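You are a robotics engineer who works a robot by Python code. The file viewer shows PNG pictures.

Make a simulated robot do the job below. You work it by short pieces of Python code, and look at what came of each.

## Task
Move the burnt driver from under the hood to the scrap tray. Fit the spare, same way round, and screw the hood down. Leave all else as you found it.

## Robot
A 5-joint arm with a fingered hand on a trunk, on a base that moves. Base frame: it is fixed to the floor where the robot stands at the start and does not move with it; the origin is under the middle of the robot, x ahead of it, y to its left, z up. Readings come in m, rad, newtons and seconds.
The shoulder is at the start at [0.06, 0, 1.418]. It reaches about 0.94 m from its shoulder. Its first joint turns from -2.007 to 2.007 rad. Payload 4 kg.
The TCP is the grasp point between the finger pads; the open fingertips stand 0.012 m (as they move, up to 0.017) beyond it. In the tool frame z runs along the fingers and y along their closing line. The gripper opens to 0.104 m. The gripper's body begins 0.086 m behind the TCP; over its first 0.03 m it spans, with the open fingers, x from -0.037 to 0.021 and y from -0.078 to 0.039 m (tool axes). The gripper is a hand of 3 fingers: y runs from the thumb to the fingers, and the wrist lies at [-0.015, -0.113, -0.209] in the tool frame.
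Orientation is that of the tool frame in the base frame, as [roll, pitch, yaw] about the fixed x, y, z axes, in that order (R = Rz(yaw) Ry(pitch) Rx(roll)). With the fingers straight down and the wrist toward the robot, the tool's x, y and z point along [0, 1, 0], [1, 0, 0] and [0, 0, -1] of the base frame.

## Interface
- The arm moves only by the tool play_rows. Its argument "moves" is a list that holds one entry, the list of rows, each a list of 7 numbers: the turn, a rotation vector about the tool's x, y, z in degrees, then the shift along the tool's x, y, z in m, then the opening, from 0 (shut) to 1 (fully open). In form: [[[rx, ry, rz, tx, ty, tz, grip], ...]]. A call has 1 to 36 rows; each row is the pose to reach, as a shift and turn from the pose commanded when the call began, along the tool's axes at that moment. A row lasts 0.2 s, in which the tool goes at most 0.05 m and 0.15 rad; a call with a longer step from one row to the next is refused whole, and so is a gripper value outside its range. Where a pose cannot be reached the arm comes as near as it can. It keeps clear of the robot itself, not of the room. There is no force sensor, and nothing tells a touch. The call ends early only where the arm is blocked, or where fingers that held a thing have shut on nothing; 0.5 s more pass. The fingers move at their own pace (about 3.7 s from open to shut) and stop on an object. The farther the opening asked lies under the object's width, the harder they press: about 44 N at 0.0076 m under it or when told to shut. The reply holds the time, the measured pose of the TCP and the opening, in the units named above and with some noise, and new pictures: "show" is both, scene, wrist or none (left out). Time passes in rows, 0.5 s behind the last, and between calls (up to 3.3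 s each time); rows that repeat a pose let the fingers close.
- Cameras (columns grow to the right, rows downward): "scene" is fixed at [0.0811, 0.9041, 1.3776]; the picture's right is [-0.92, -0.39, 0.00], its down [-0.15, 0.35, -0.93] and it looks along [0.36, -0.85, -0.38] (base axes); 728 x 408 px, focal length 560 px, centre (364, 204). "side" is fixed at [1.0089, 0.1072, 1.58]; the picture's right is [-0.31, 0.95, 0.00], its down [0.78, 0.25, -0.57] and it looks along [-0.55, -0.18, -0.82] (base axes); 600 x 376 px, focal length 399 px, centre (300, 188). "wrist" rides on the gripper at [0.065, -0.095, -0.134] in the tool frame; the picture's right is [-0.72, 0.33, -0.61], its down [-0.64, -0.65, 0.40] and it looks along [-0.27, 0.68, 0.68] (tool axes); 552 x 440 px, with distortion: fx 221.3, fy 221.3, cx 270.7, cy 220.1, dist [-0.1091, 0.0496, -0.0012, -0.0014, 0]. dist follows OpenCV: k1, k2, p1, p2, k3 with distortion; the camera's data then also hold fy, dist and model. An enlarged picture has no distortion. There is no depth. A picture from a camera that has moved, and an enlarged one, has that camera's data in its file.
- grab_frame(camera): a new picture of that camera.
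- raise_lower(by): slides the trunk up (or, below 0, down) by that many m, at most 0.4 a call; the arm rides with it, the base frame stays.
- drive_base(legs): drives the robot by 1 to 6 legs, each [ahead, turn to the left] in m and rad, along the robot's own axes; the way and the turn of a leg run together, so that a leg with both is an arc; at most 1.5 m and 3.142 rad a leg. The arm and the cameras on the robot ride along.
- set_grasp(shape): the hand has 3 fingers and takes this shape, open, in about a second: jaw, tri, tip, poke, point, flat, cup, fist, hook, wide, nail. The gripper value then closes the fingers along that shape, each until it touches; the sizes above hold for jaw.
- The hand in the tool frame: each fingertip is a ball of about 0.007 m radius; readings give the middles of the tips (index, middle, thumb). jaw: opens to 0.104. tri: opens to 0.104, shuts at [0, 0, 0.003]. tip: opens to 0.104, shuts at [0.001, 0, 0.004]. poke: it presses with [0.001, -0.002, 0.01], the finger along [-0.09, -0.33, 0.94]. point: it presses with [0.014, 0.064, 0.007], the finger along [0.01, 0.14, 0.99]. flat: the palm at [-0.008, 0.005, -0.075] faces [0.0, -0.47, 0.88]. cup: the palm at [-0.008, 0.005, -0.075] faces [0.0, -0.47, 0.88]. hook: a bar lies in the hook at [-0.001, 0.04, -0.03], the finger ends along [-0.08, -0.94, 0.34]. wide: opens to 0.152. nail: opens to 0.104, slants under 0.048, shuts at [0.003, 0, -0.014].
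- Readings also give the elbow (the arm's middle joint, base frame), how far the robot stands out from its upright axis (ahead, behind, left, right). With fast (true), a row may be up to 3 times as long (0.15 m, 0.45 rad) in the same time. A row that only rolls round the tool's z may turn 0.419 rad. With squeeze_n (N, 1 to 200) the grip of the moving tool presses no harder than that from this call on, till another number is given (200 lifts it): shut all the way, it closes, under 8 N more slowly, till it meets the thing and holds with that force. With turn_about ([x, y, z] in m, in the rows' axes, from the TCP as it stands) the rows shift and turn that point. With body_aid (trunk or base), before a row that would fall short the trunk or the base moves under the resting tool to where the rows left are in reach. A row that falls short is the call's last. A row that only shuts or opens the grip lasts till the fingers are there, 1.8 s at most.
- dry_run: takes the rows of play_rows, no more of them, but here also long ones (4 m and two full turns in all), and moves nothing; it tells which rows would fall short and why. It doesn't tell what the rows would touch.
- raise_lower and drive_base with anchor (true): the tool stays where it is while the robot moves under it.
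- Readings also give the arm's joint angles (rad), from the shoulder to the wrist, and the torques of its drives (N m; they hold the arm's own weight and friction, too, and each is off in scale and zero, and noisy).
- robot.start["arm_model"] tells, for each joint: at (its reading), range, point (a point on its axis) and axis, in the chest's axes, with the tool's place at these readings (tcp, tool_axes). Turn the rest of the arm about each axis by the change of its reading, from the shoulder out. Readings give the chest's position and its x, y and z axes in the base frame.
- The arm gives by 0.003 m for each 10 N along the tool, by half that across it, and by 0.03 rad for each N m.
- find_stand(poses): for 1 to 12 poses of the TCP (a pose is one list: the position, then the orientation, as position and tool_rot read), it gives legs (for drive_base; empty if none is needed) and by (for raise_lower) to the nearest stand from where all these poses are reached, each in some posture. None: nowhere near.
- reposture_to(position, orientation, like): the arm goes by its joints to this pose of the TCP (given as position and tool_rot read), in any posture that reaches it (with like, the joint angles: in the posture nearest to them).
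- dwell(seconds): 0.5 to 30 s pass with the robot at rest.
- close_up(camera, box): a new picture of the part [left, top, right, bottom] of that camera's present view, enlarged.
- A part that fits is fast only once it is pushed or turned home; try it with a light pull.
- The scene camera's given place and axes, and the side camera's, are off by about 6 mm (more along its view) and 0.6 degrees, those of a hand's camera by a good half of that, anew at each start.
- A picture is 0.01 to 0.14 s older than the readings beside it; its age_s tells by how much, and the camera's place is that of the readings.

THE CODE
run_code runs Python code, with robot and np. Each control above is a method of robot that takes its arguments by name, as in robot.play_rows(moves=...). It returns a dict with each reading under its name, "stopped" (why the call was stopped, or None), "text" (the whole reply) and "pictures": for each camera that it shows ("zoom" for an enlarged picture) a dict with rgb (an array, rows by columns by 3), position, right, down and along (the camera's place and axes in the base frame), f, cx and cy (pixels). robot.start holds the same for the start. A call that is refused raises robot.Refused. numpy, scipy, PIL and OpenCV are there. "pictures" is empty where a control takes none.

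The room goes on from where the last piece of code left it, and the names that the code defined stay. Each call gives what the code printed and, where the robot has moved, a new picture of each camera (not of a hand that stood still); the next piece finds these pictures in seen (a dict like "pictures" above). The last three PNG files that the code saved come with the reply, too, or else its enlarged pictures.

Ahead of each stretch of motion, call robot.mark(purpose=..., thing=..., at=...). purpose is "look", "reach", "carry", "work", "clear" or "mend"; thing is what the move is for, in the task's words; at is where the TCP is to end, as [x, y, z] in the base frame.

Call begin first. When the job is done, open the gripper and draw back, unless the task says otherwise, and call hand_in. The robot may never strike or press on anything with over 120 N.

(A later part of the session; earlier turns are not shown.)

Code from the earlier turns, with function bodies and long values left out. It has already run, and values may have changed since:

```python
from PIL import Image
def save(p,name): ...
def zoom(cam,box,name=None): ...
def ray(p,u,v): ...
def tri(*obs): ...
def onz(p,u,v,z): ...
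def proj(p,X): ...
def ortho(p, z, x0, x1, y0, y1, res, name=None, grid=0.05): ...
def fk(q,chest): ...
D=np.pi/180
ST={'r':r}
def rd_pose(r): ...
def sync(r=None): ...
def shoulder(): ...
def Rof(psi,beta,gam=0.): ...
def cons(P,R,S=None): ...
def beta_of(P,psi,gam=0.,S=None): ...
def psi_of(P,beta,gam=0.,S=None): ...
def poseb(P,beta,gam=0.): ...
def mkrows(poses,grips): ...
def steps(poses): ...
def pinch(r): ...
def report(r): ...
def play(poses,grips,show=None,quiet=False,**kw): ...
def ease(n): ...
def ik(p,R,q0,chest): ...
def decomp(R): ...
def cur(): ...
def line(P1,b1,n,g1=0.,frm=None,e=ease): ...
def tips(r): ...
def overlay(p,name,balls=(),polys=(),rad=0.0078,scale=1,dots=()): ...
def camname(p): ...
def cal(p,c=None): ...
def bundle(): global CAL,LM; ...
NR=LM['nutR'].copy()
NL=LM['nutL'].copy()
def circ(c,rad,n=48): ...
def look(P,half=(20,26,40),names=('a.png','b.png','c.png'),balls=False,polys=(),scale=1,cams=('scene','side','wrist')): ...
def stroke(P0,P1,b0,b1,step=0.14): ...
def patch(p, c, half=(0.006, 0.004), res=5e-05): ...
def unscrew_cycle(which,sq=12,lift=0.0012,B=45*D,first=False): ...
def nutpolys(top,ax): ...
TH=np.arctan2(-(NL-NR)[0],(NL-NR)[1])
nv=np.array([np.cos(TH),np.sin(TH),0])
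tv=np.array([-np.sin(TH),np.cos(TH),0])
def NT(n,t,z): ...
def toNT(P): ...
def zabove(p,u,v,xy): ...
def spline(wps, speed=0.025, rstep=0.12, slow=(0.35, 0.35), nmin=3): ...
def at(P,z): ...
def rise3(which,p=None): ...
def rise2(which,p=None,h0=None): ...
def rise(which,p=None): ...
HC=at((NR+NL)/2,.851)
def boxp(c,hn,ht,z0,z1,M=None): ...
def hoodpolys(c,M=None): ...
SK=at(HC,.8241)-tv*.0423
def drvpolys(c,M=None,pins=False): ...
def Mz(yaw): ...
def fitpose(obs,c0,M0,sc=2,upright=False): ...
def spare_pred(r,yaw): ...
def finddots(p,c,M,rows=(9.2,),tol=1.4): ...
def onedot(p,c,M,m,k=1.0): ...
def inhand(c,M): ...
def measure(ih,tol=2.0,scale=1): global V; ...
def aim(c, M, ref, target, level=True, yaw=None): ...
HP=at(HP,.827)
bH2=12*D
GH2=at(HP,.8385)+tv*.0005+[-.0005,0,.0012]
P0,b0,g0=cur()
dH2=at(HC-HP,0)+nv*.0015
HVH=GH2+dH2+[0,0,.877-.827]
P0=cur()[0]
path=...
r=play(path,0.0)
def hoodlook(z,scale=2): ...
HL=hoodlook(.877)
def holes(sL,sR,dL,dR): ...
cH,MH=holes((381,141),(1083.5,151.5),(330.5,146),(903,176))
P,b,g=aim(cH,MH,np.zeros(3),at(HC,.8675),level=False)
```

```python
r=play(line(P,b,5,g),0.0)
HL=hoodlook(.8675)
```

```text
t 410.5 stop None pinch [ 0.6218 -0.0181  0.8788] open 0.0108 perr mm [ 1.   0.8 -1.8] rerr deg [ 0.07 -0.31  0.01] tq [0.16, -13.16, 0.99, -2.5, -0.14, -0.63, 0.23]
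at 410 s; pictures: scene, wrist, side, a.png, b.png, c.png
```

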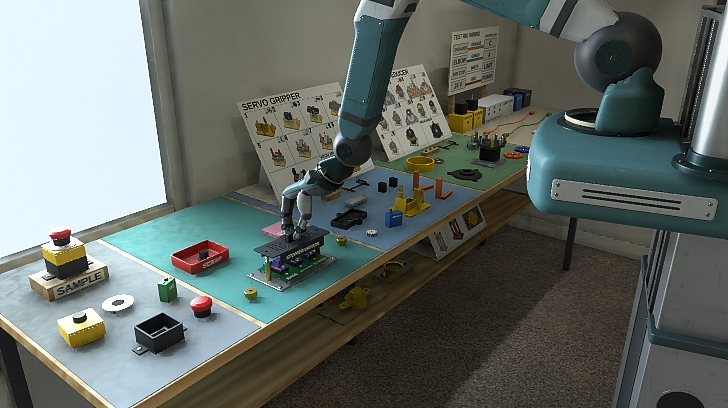

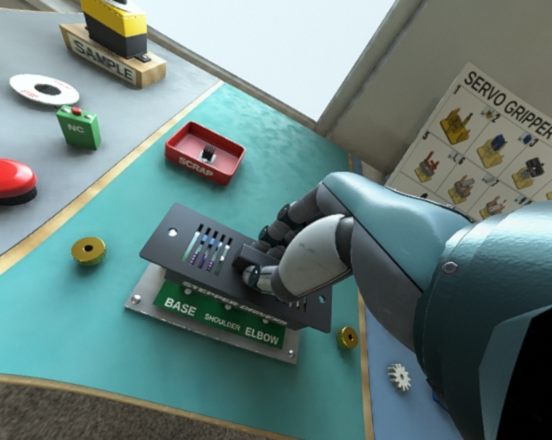

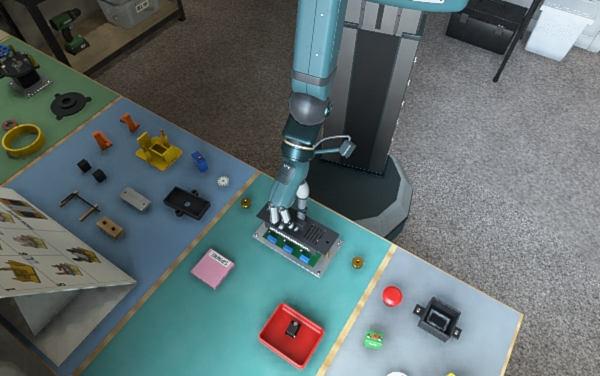

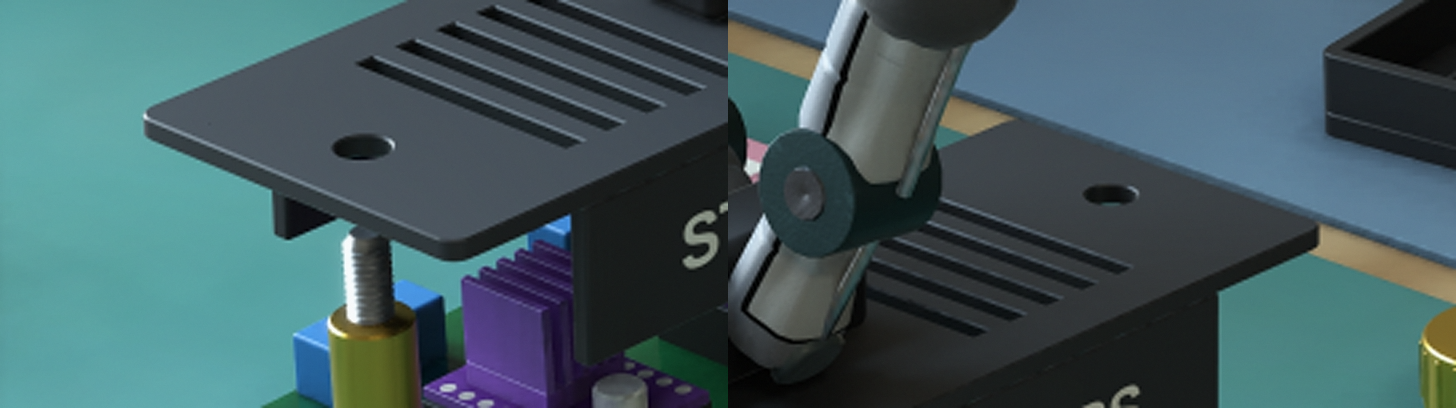

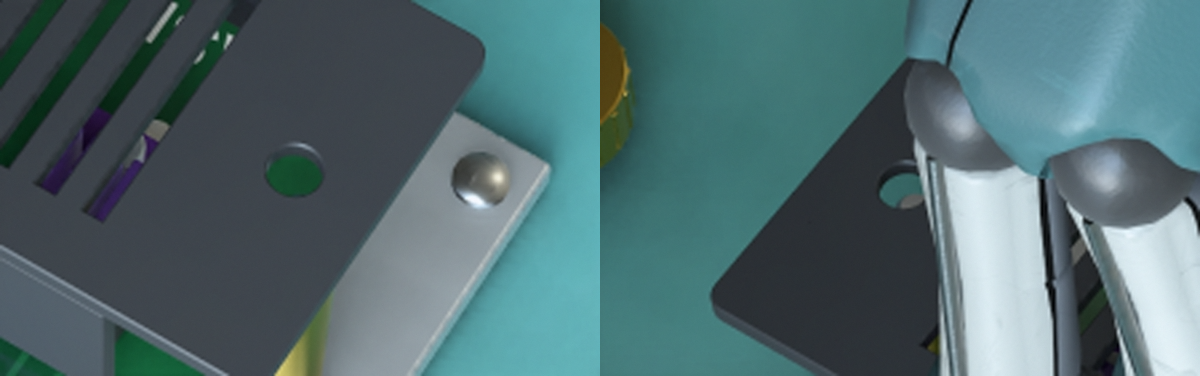

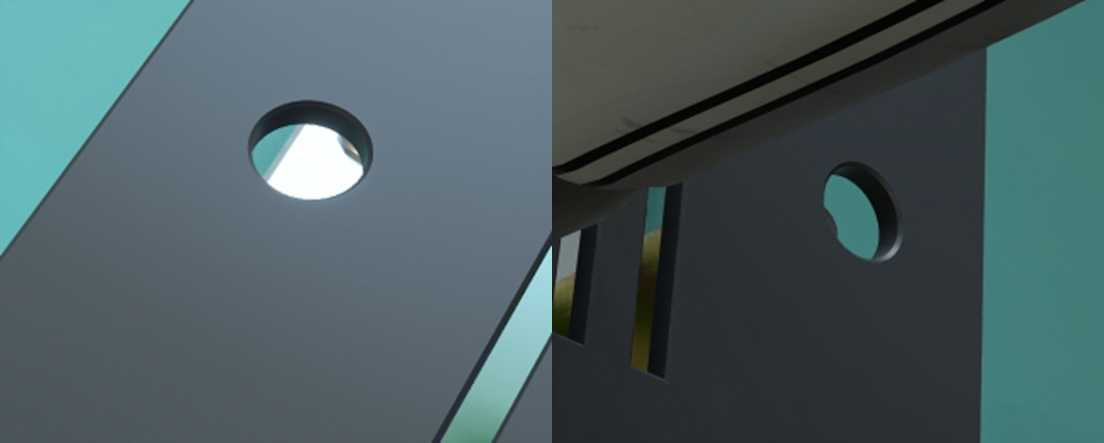

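```python
cH,MH=holes((363.5,147),(1111,195),(294.5,169.5),(905,184))
e=at(HC-cH,0);print(e)
if np.linalg.norm(e)<.0015 and abs(np.arctan2(MH[1,0],MH[0,0])-TH)<.6*D:
    P,b,g=aim(cH,MH,np.zeros(3),at(HC,cH[2]),level=False)
    r=play([poseb(P-[0,0,z],b,g) for z in (.0005,.002,.004,.006,.008,.010,.012)],0.0)
    HL=hoodlook(.8555)
```

```text
L hole - stud tip [ 0.99 -1.5  10.98] [ 0.02  0.02 -0.01]  R [ 0.21 -1.22  5.09] [-0.02 -0.02  0.02]
[-0.0002  0.0015  0.    ]
aim: dP mm [-0.6   1.38 -0.  ] beta 14.41 gam 0.0 t-tilt -2.16
t 412.1 stop None pinch [ 0.6226 -0.0175  0.8737] open 0.0124 perr mm [ 2.2 -0.1  4.3] rerr deg [-0.02 -0.69 -0.33] tq [-0.69, -8.16, 1.27, 0.77, -0.17, 0.57, 0.08]
at 412 s; pictures: scene, wrist, side, a.png, b.png, c.png
```

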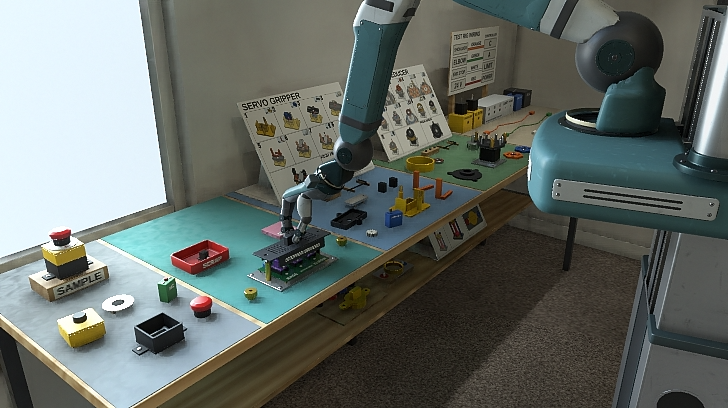

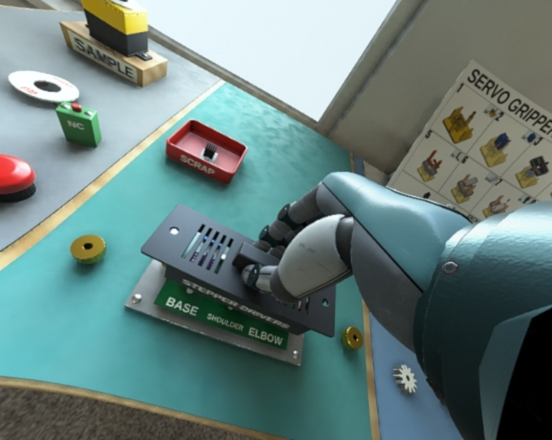

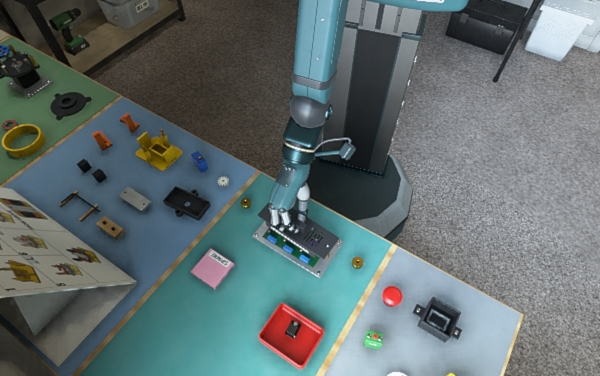

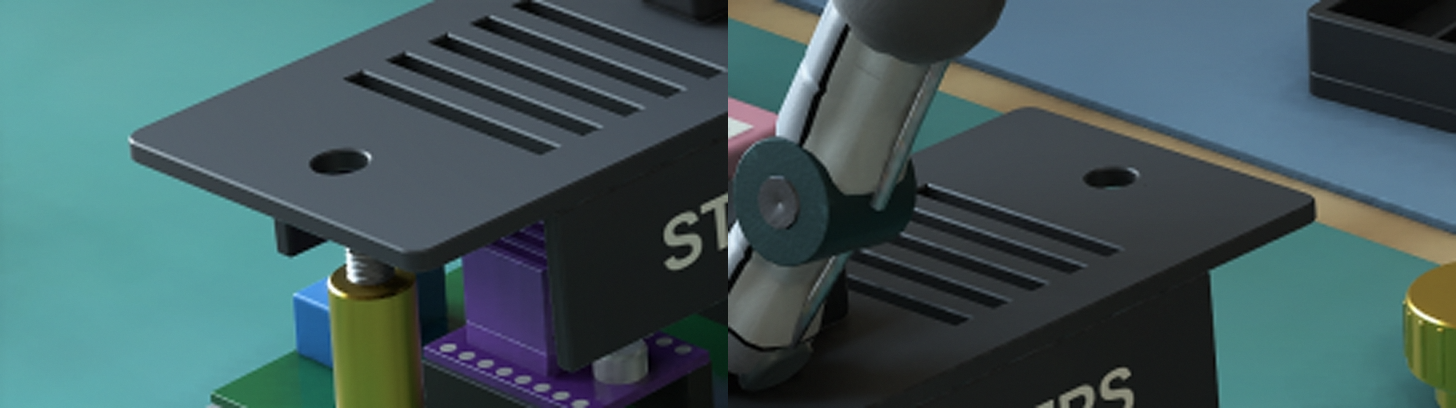

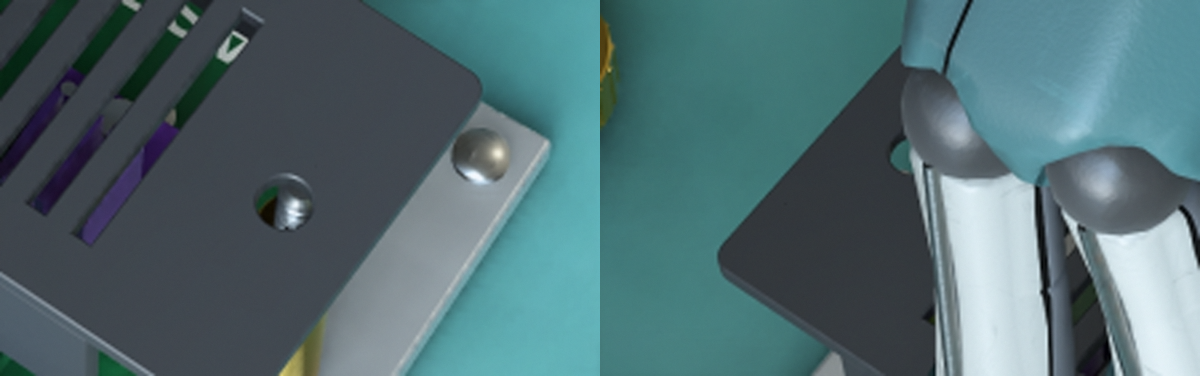

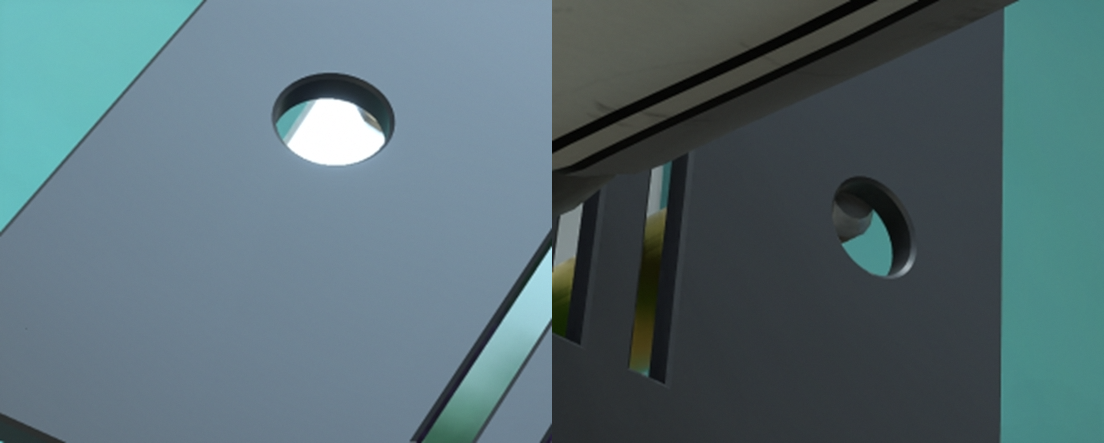

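```python
cH,MH=holes((340,161.5),(1111.5,177.5),(284,201.5),(916,150))
for k,uv,N in (('L',(333.5,119),NL),('R',(874-552,227),NR)):
    s={'L':(340,161.5),'R':(1111.5-728,177.5)}[k]
    print(k,np.round(toNT(tri((HL[k]['scene'],*s),(HL[k]['wrist'],*uv))[0]-at(N,.86))*1e3,2))
print(np.round(toNT(onz(HL['R']['wrist'],852-552,210,.86)-at(NR,.86))*1e3,2),np.round(toNT(onz(HL['R']['wrist'],874-552,227,.863)-at(NR,.86))*1e3,2))
print('corners',[np.round(toNT(tri((HL[k]['scene'],*s),(HL[k]['side'],*d))[0])*1e3,1) for k,s,d in(('R',(1028-728,106),(717-600,257)),('L',(415,251),(481,85)))])
print(r['fingertips'])
V=look(HC,half=(48,52,100),cams=('scene','side'),scale=2)
```

```text
L hole - stud tip [ 4.56 -0.3   2.74] [-0.04 -0.04  0.02]  R [-3.92  0.09  3.34] [-0. -0.  0.]
L [5.   0.01 3.01]
R [-2.31 -0.96  2.4 ]
[-0.11 -0.16  0.  ] [-2.35 -0.15  3.  ]
corners [array([626.7,  58.2, 861.7]), array([580.7, 231.2, 864.3])]
[[0.0059, 0.0101, 0.0034], [-0.0096, 0.0126, 0.0016], [0.0009, -0.0133, 0.0017]]
at 412 s; pictures: a.png, b.png
```

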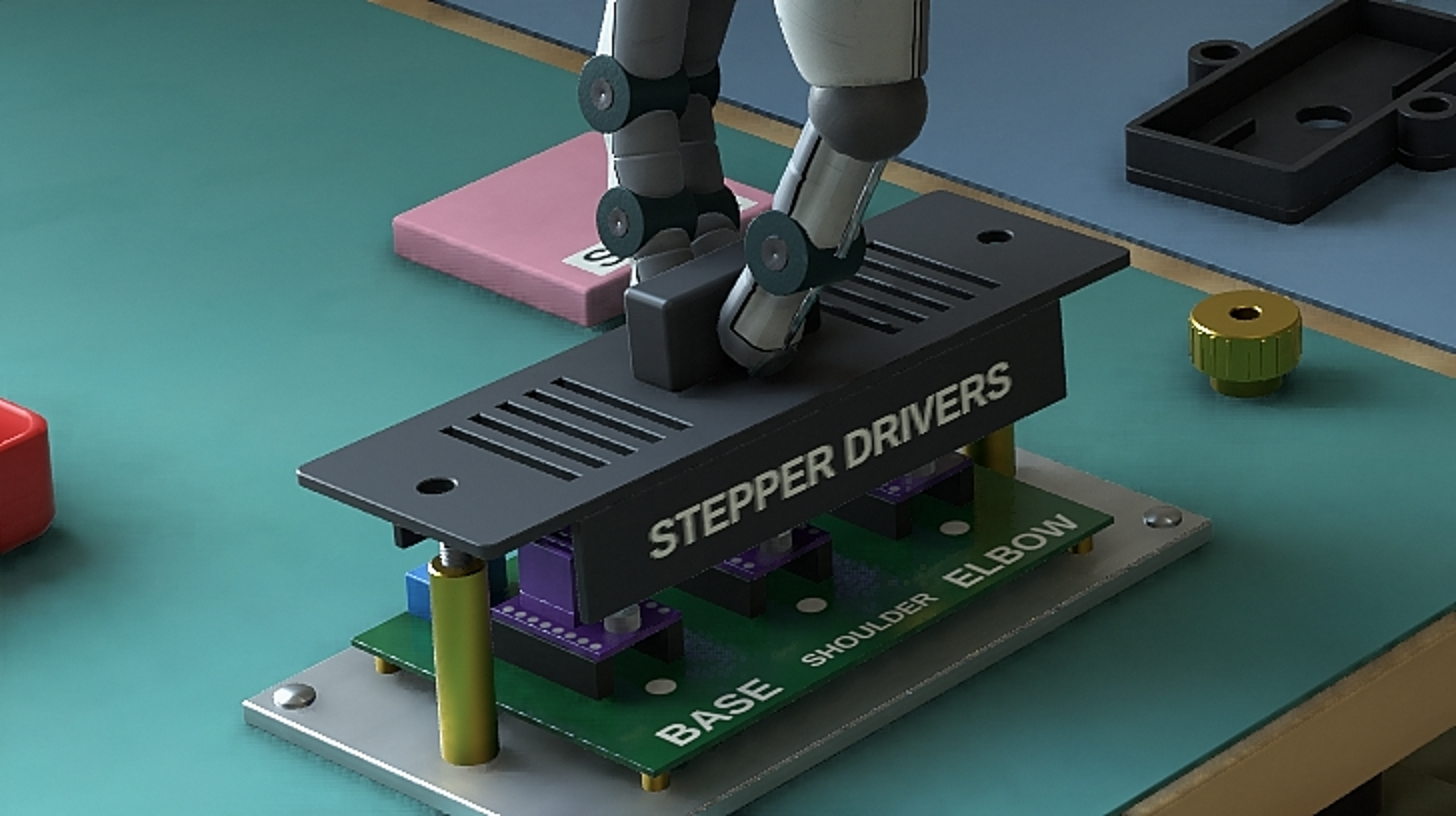

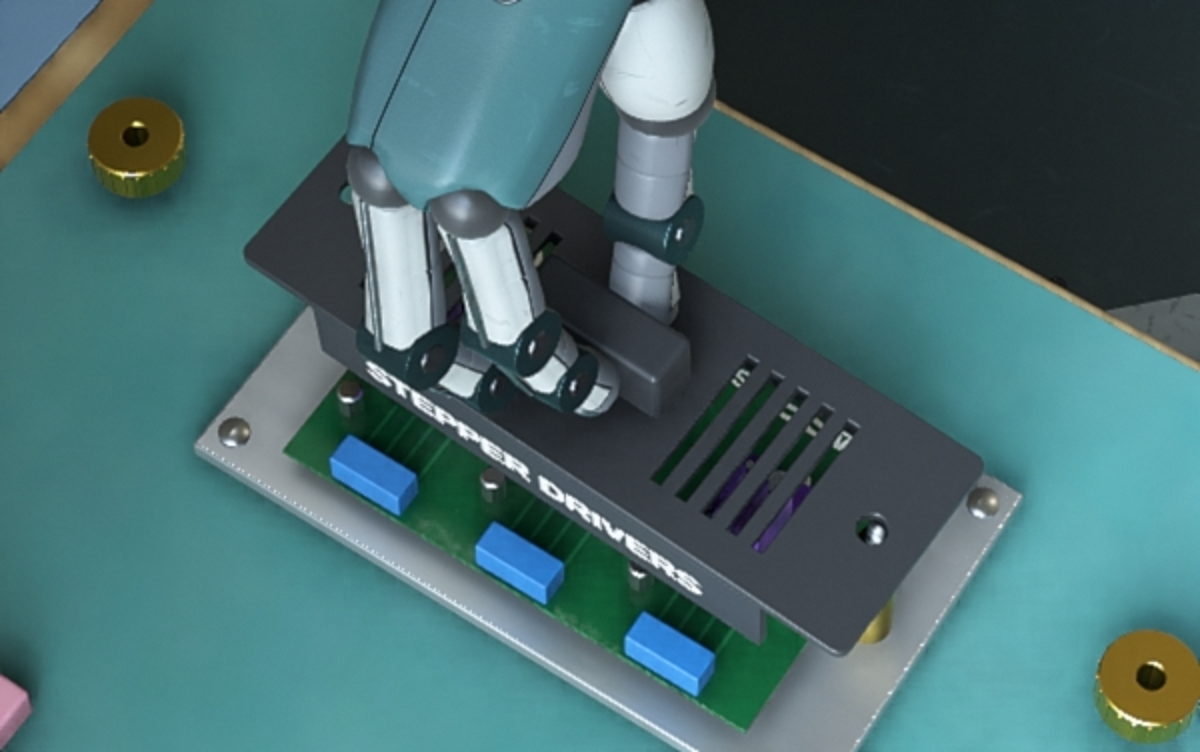

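```python
P,b,g=cur()
robot.mark(purpose='mend',thing='hood: line its holes up with the studs',at=list(map(float,poseb(P-[0,0,.005],b,g)[0])))
P=P-nv*.0003
r=play([poseb(P+[0,0,z],b-db*D,g) for z,db in ((.003,0),(.007,.2),(.0095,1.0),(.0105,1.7))],0.0)
HL=hoodlook(.866)
```

```text
t 413.2 stop None pinch [ 0.6198 -0.017   0.8784] open 0.0114 perr mm [-0.2  0.3 -1.4] rerr deg [ 0.03 -0.41 -0.19] tq [-0.17, -13.26, 1.19, -2.23, -0.17, -0.6, 0.15]
at 413 s; pictures: scene, wrist, side, a.png, b.png, c.png
```

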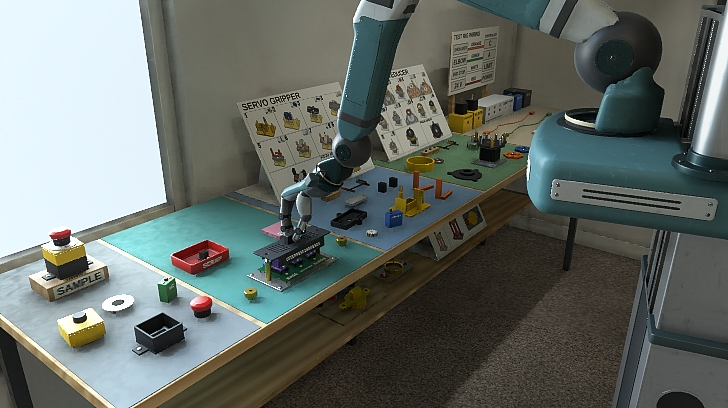

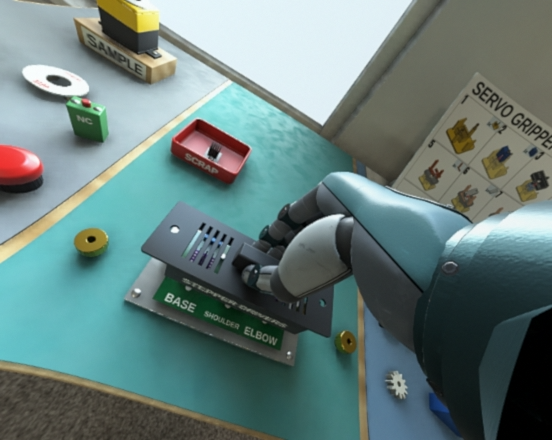

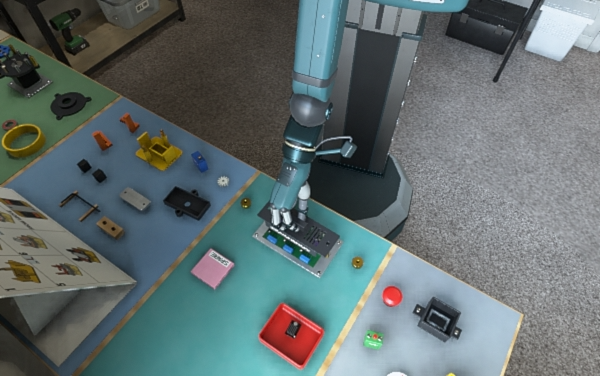

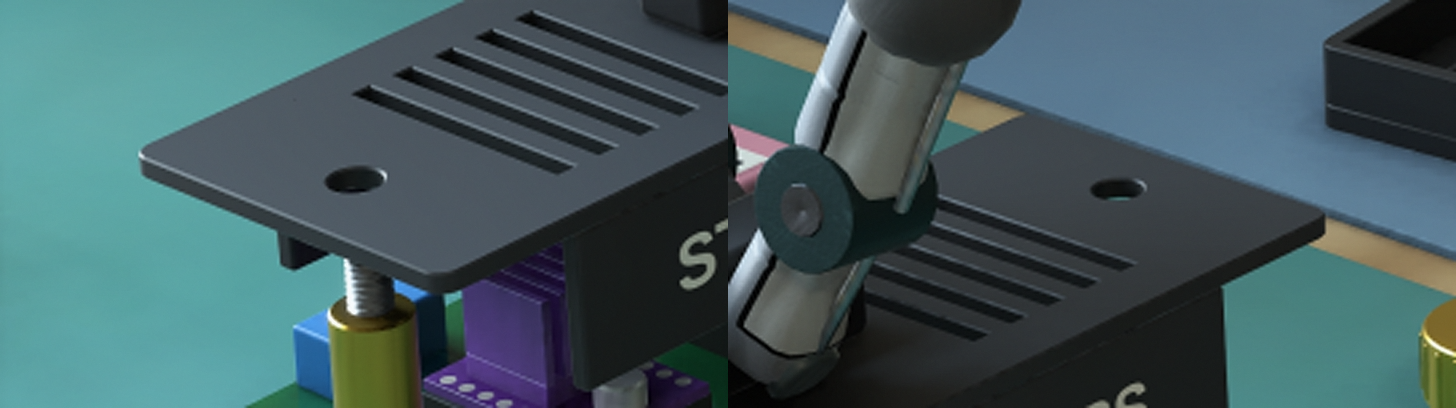

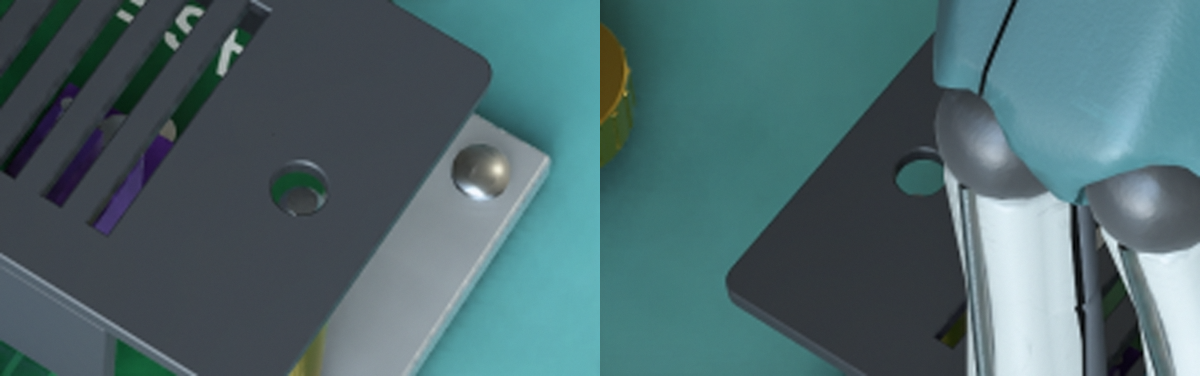

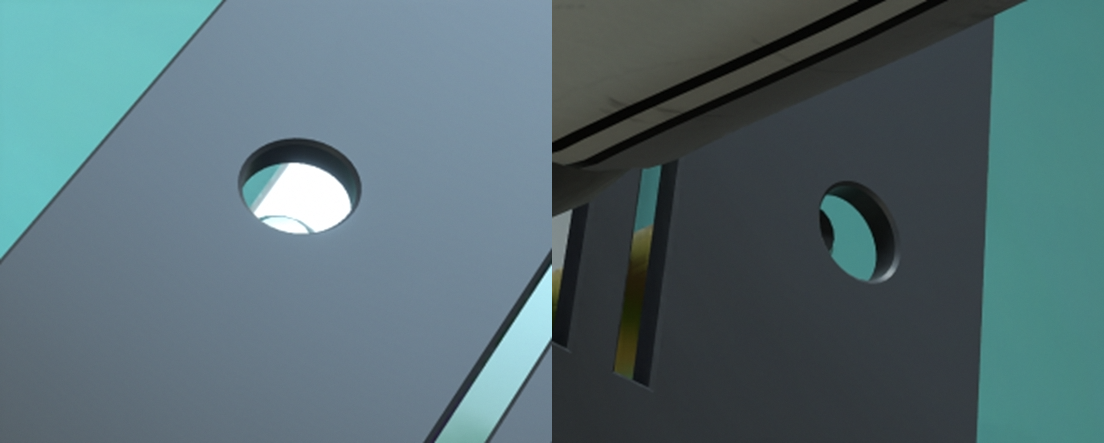

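```python
cH,MH=holes((355.5,179),(1119,189),(299.5,187),(922,170.5))
print('stud L by side',np.round(toNT(onz(HL['L']['side'],301,203,.86)-at(NL,.86))*1e3,2))
P,b,g=aim(cH,MH,np.zeros(3),at(HC,.864),level=False)
```

```text
L hole - stud tip [ 1.33 -0.17  5.87] [-0.05 -0.05  0.03]  R [-2.32 -0.16  5.94] [-0.06 -0.06  0.05]
stud L by side [ 0.31 -0.2   0.  ]
aim: dP mm [ 0.5   0.4  -1.92] beta 11.65 gam 0.0 t-tilt 1.08
at 413 s; pictures: none, as the robot has not moved
```

```python
P,b,g=aim(cH,MH,np.zeros(3),at(HC,.8652)+nv*.00015-tv*.0001,level=False,yaw=TH-.1*D)
r=play(line(P,b,3,g),0.0)
HL=hoodlook(.866)
```

```text
aim: dP mm [ 0.65  0.29 -0.72] beta 11.72 gam 0.0 t-tilt 1.01
t 414.2 stop None pinch [ 0.6209 -0.0155  0.876 ] open 0.0115 perr mm [ 0.4  1.8 -2.5] rerr deg [ 0.14 -0.2  -0.08] tq [0.03, -12.7, 1.04, -2.71, -0.21, -0.58, 0.06]
at 414 s; pictures: scene, wrist, side, a.png, b.png, c.png
```

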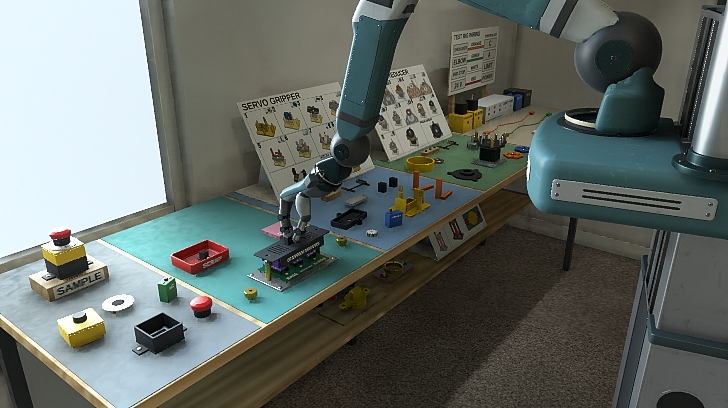

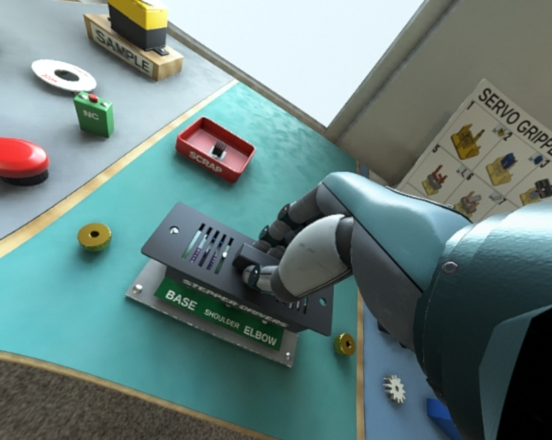

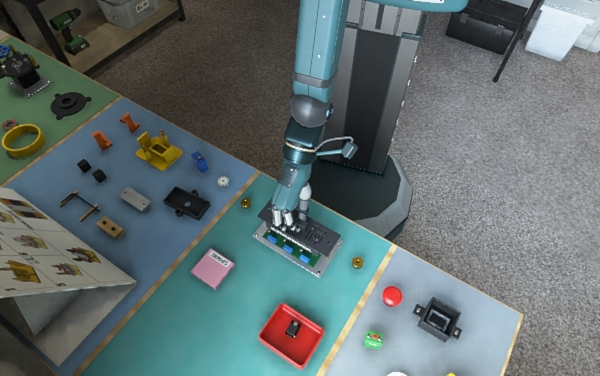

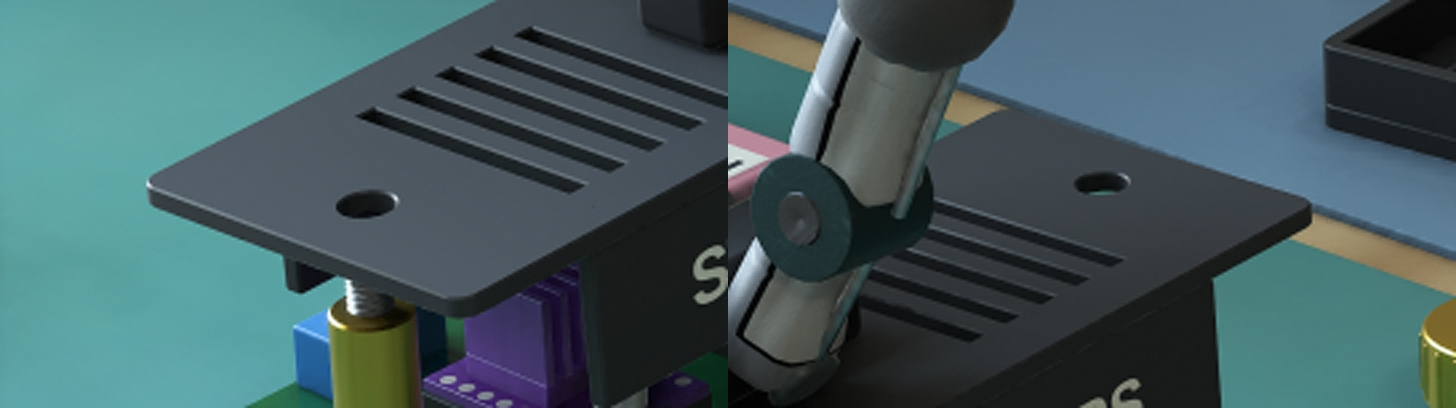

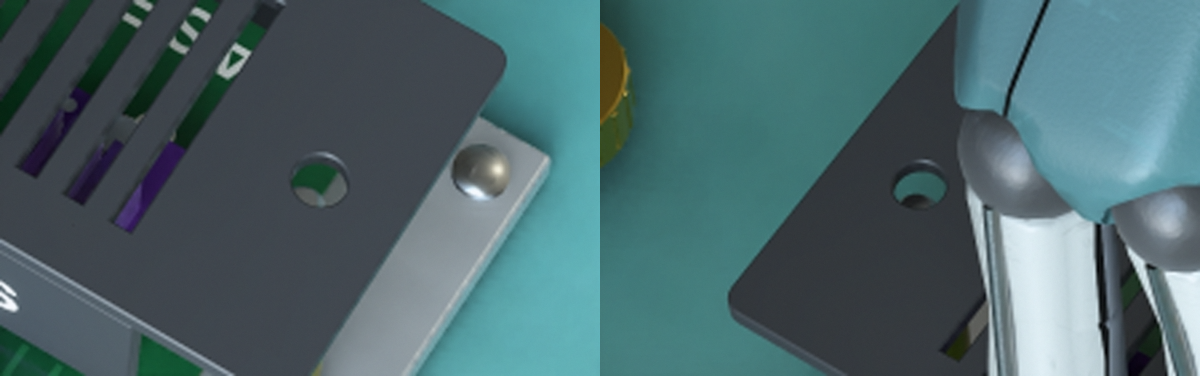

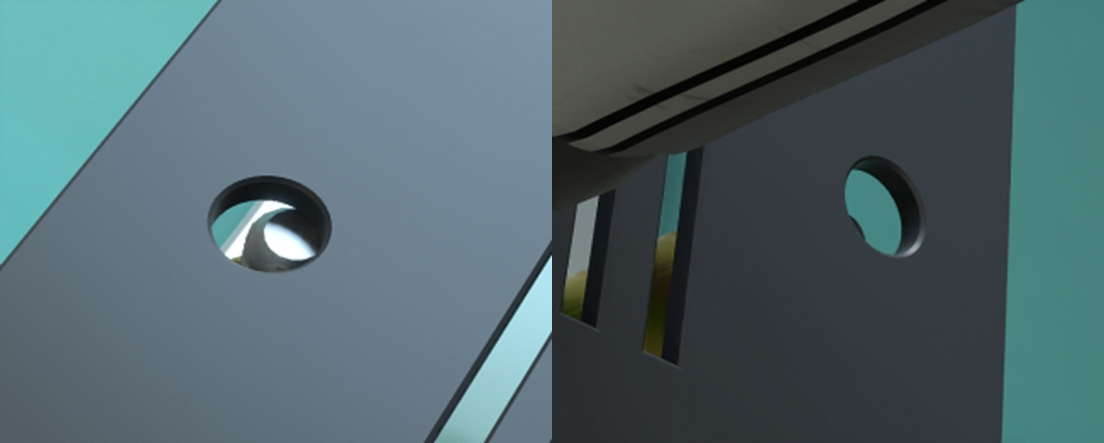

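```python
cH,MH=holes((367,204),(1102.5,183.5),(320,179.5),(919.5,184))
P,b,g=aim(cH,MH,np.zeros(3),at(HC,cH[2])+nv*.00015-tv*.0001,level=False,yaw=TH-.1*D)
```

```text
L hole - stud tip [-1.91  1.04  3.92] [-0.06 -0.07  0.04]  R [-0.21  0.96  6.5 ] [ 0.  0. -0.]
aim: dP mm [ 1.19 -1.22 -0.  ] beta 12.2 gam 0.0 t-tilt 0.52
at 414 s; pictures: none, as the robot has not moved
```

```python
P0,b0,g0=cur();P=P0+(P-P0)*.75;b=b0+(b-b0)*.75
r=play([poseb(P-[0,0,z],b,g) for z in (0,.0003,.0012,.0022)],0.0)
HL=hoodlook(.866)
```

```text
t 415.5 stop None pinch [ 0.6233 -0.0185  0.8748] open 0.0115 perr mm [ 2.1 -0.1 -1.5] rerr deg [-0.18 -0.03  0.04] tq [0.77, -13.4, 1.24, -2.32, -0.18, -0.7, 0.12]
at 415 s; pictures: scene, wrist, side, a.png, b.png, c.png
```

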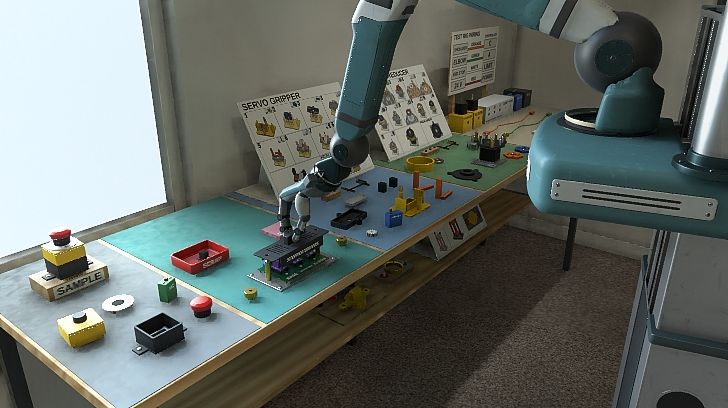

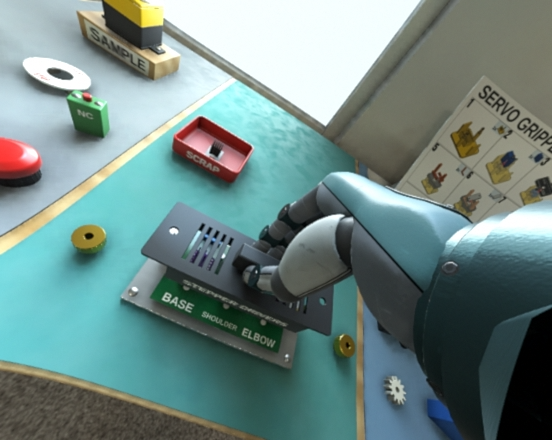

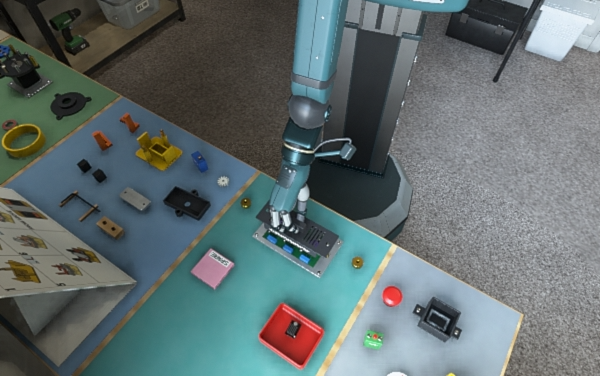

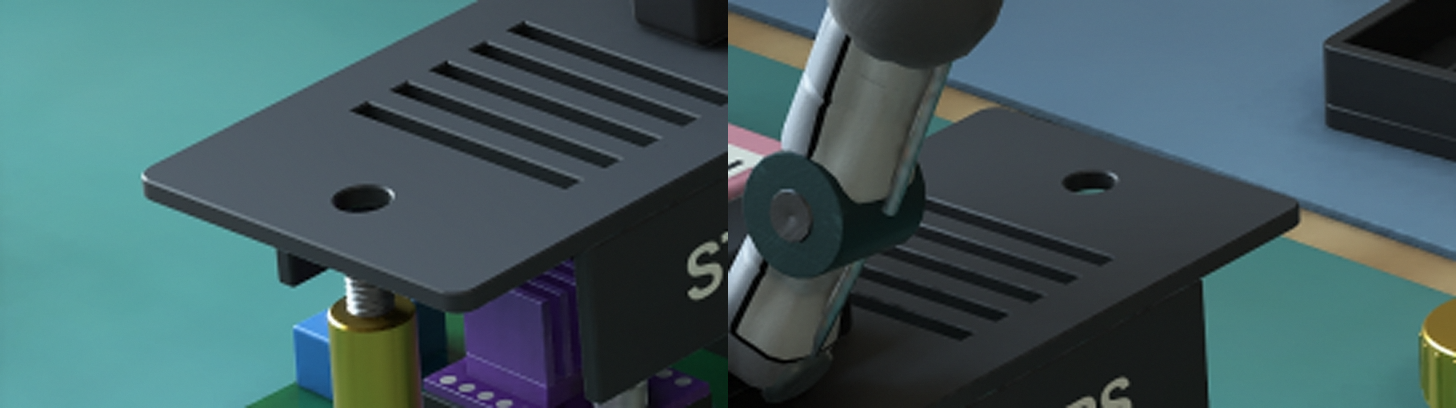

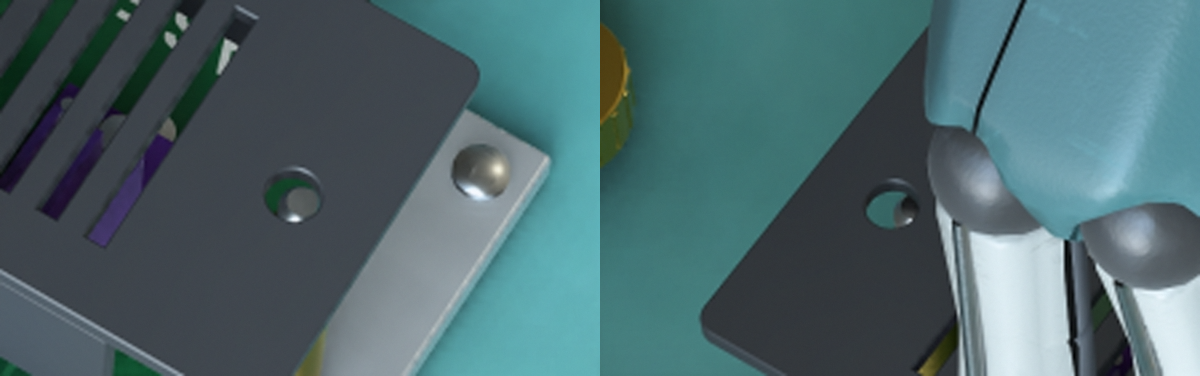

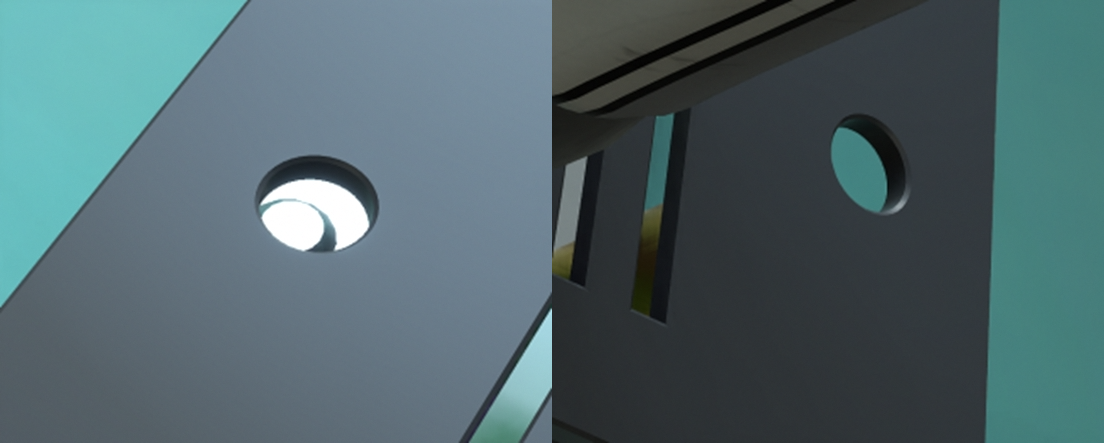

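```python
cH,MH=holes((363,197.5),(1090.5,182),(293.5,194),(893,203))
P,b,g=aim(cH,MH,np.zeros(3),at(HC,cH[2])+nv*.00015-tv*.0001,level=False,yaw=TH-.1*D)
```

```text
L hole - stud tip [ 1.17 -0.98  2.97] [-0.01 -0.01  0.01]  R [ 3.53 -0.75  5.08] [-0.05 -0.05  0.04]
aim: dP mm [-2.21  0.61  0.01] beta 12.95 gam 0.0 t-tilt -0.05
at 415 s; pictures: none, as the robot has not moved
```

```python
P0,b0,g0=cur();P=P0-nv*.0008+tv*.0005
r=play([poseb(P-[0,0,z],b0,g0) for z in (0,.0005,.001)],0.0)
HL=hoodlook(.866)
```

```text
t 416.2 stop None pinch [ 0.6223 -0.0181  0.8736] open 0.0115 perr mm [ 1.8 -0.4 -1.7] rerr deg [-0.07 -0.07 -0.02] tq [0.0, -12.95, 0.93, -2.66, -0.18, -0.68, 0.19]
at 416 s; pictures: scene, wrist, side, a.png, b.png, c.png
```

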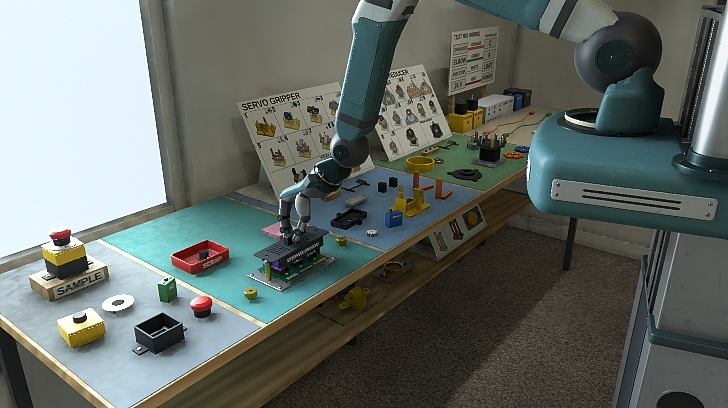

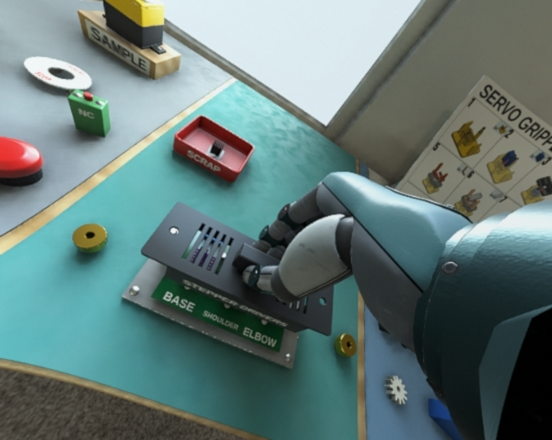

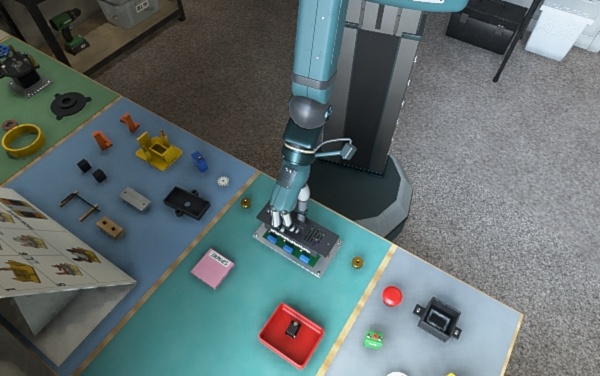

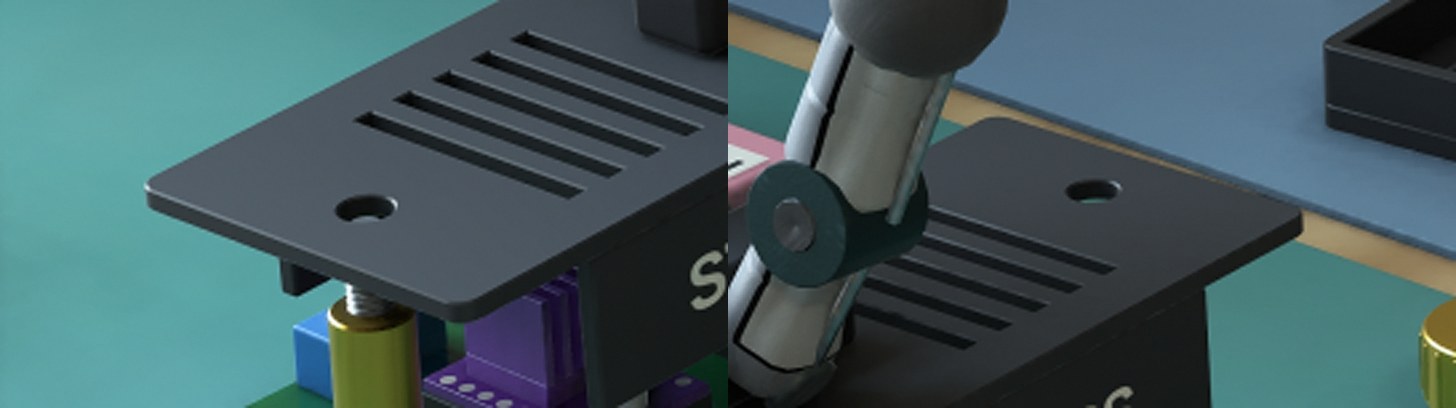

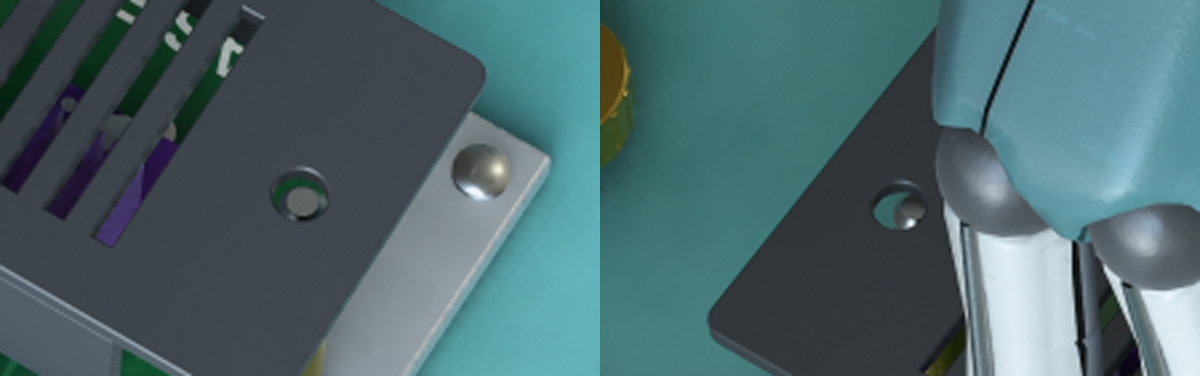

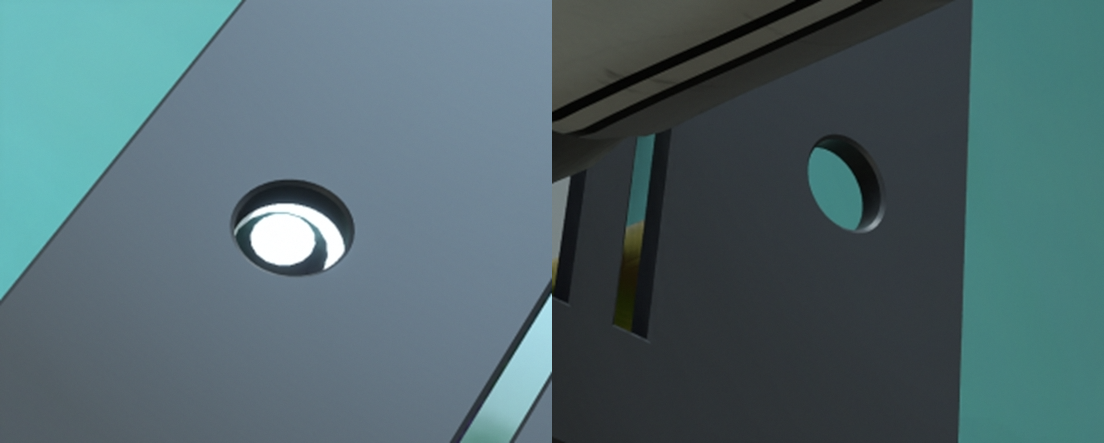

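```python
cH,MH=holes((366.5,208),(1094,191.5),(300,193.5),(898.5,204.5))
P0,b0,g0=cur();P=P0-nv*.0012+tv*.0002
r=play([poseb(P0+(P-P0)*u-[0,0,z],b0+.35*D*u,g0) for u,z in ((.5,.0005),(1,.001),(1,.0018))],0.0)
HL=hoodlook(.866)
```

```text
L hole - stud tip [ 0.18 -0.56  1.98] [-0. -0.  0.]  R [ 2.75 -0.52  3.93] [-0.03 -0.03  0.02]
t 417.3 stop None pinch [ 0.6205 -0.0163  0.8715] open 0.0115 perr mm [ 1.1  1.  -2. ] rerr deg [-0.02 -0.39  0.03] tq [0.08, -12.79, 1.35, -2.39, -0.18, -0.57, 0.11]
at 417 s; pictures: scene, wrist, side, a.png, b.png, c.png
```

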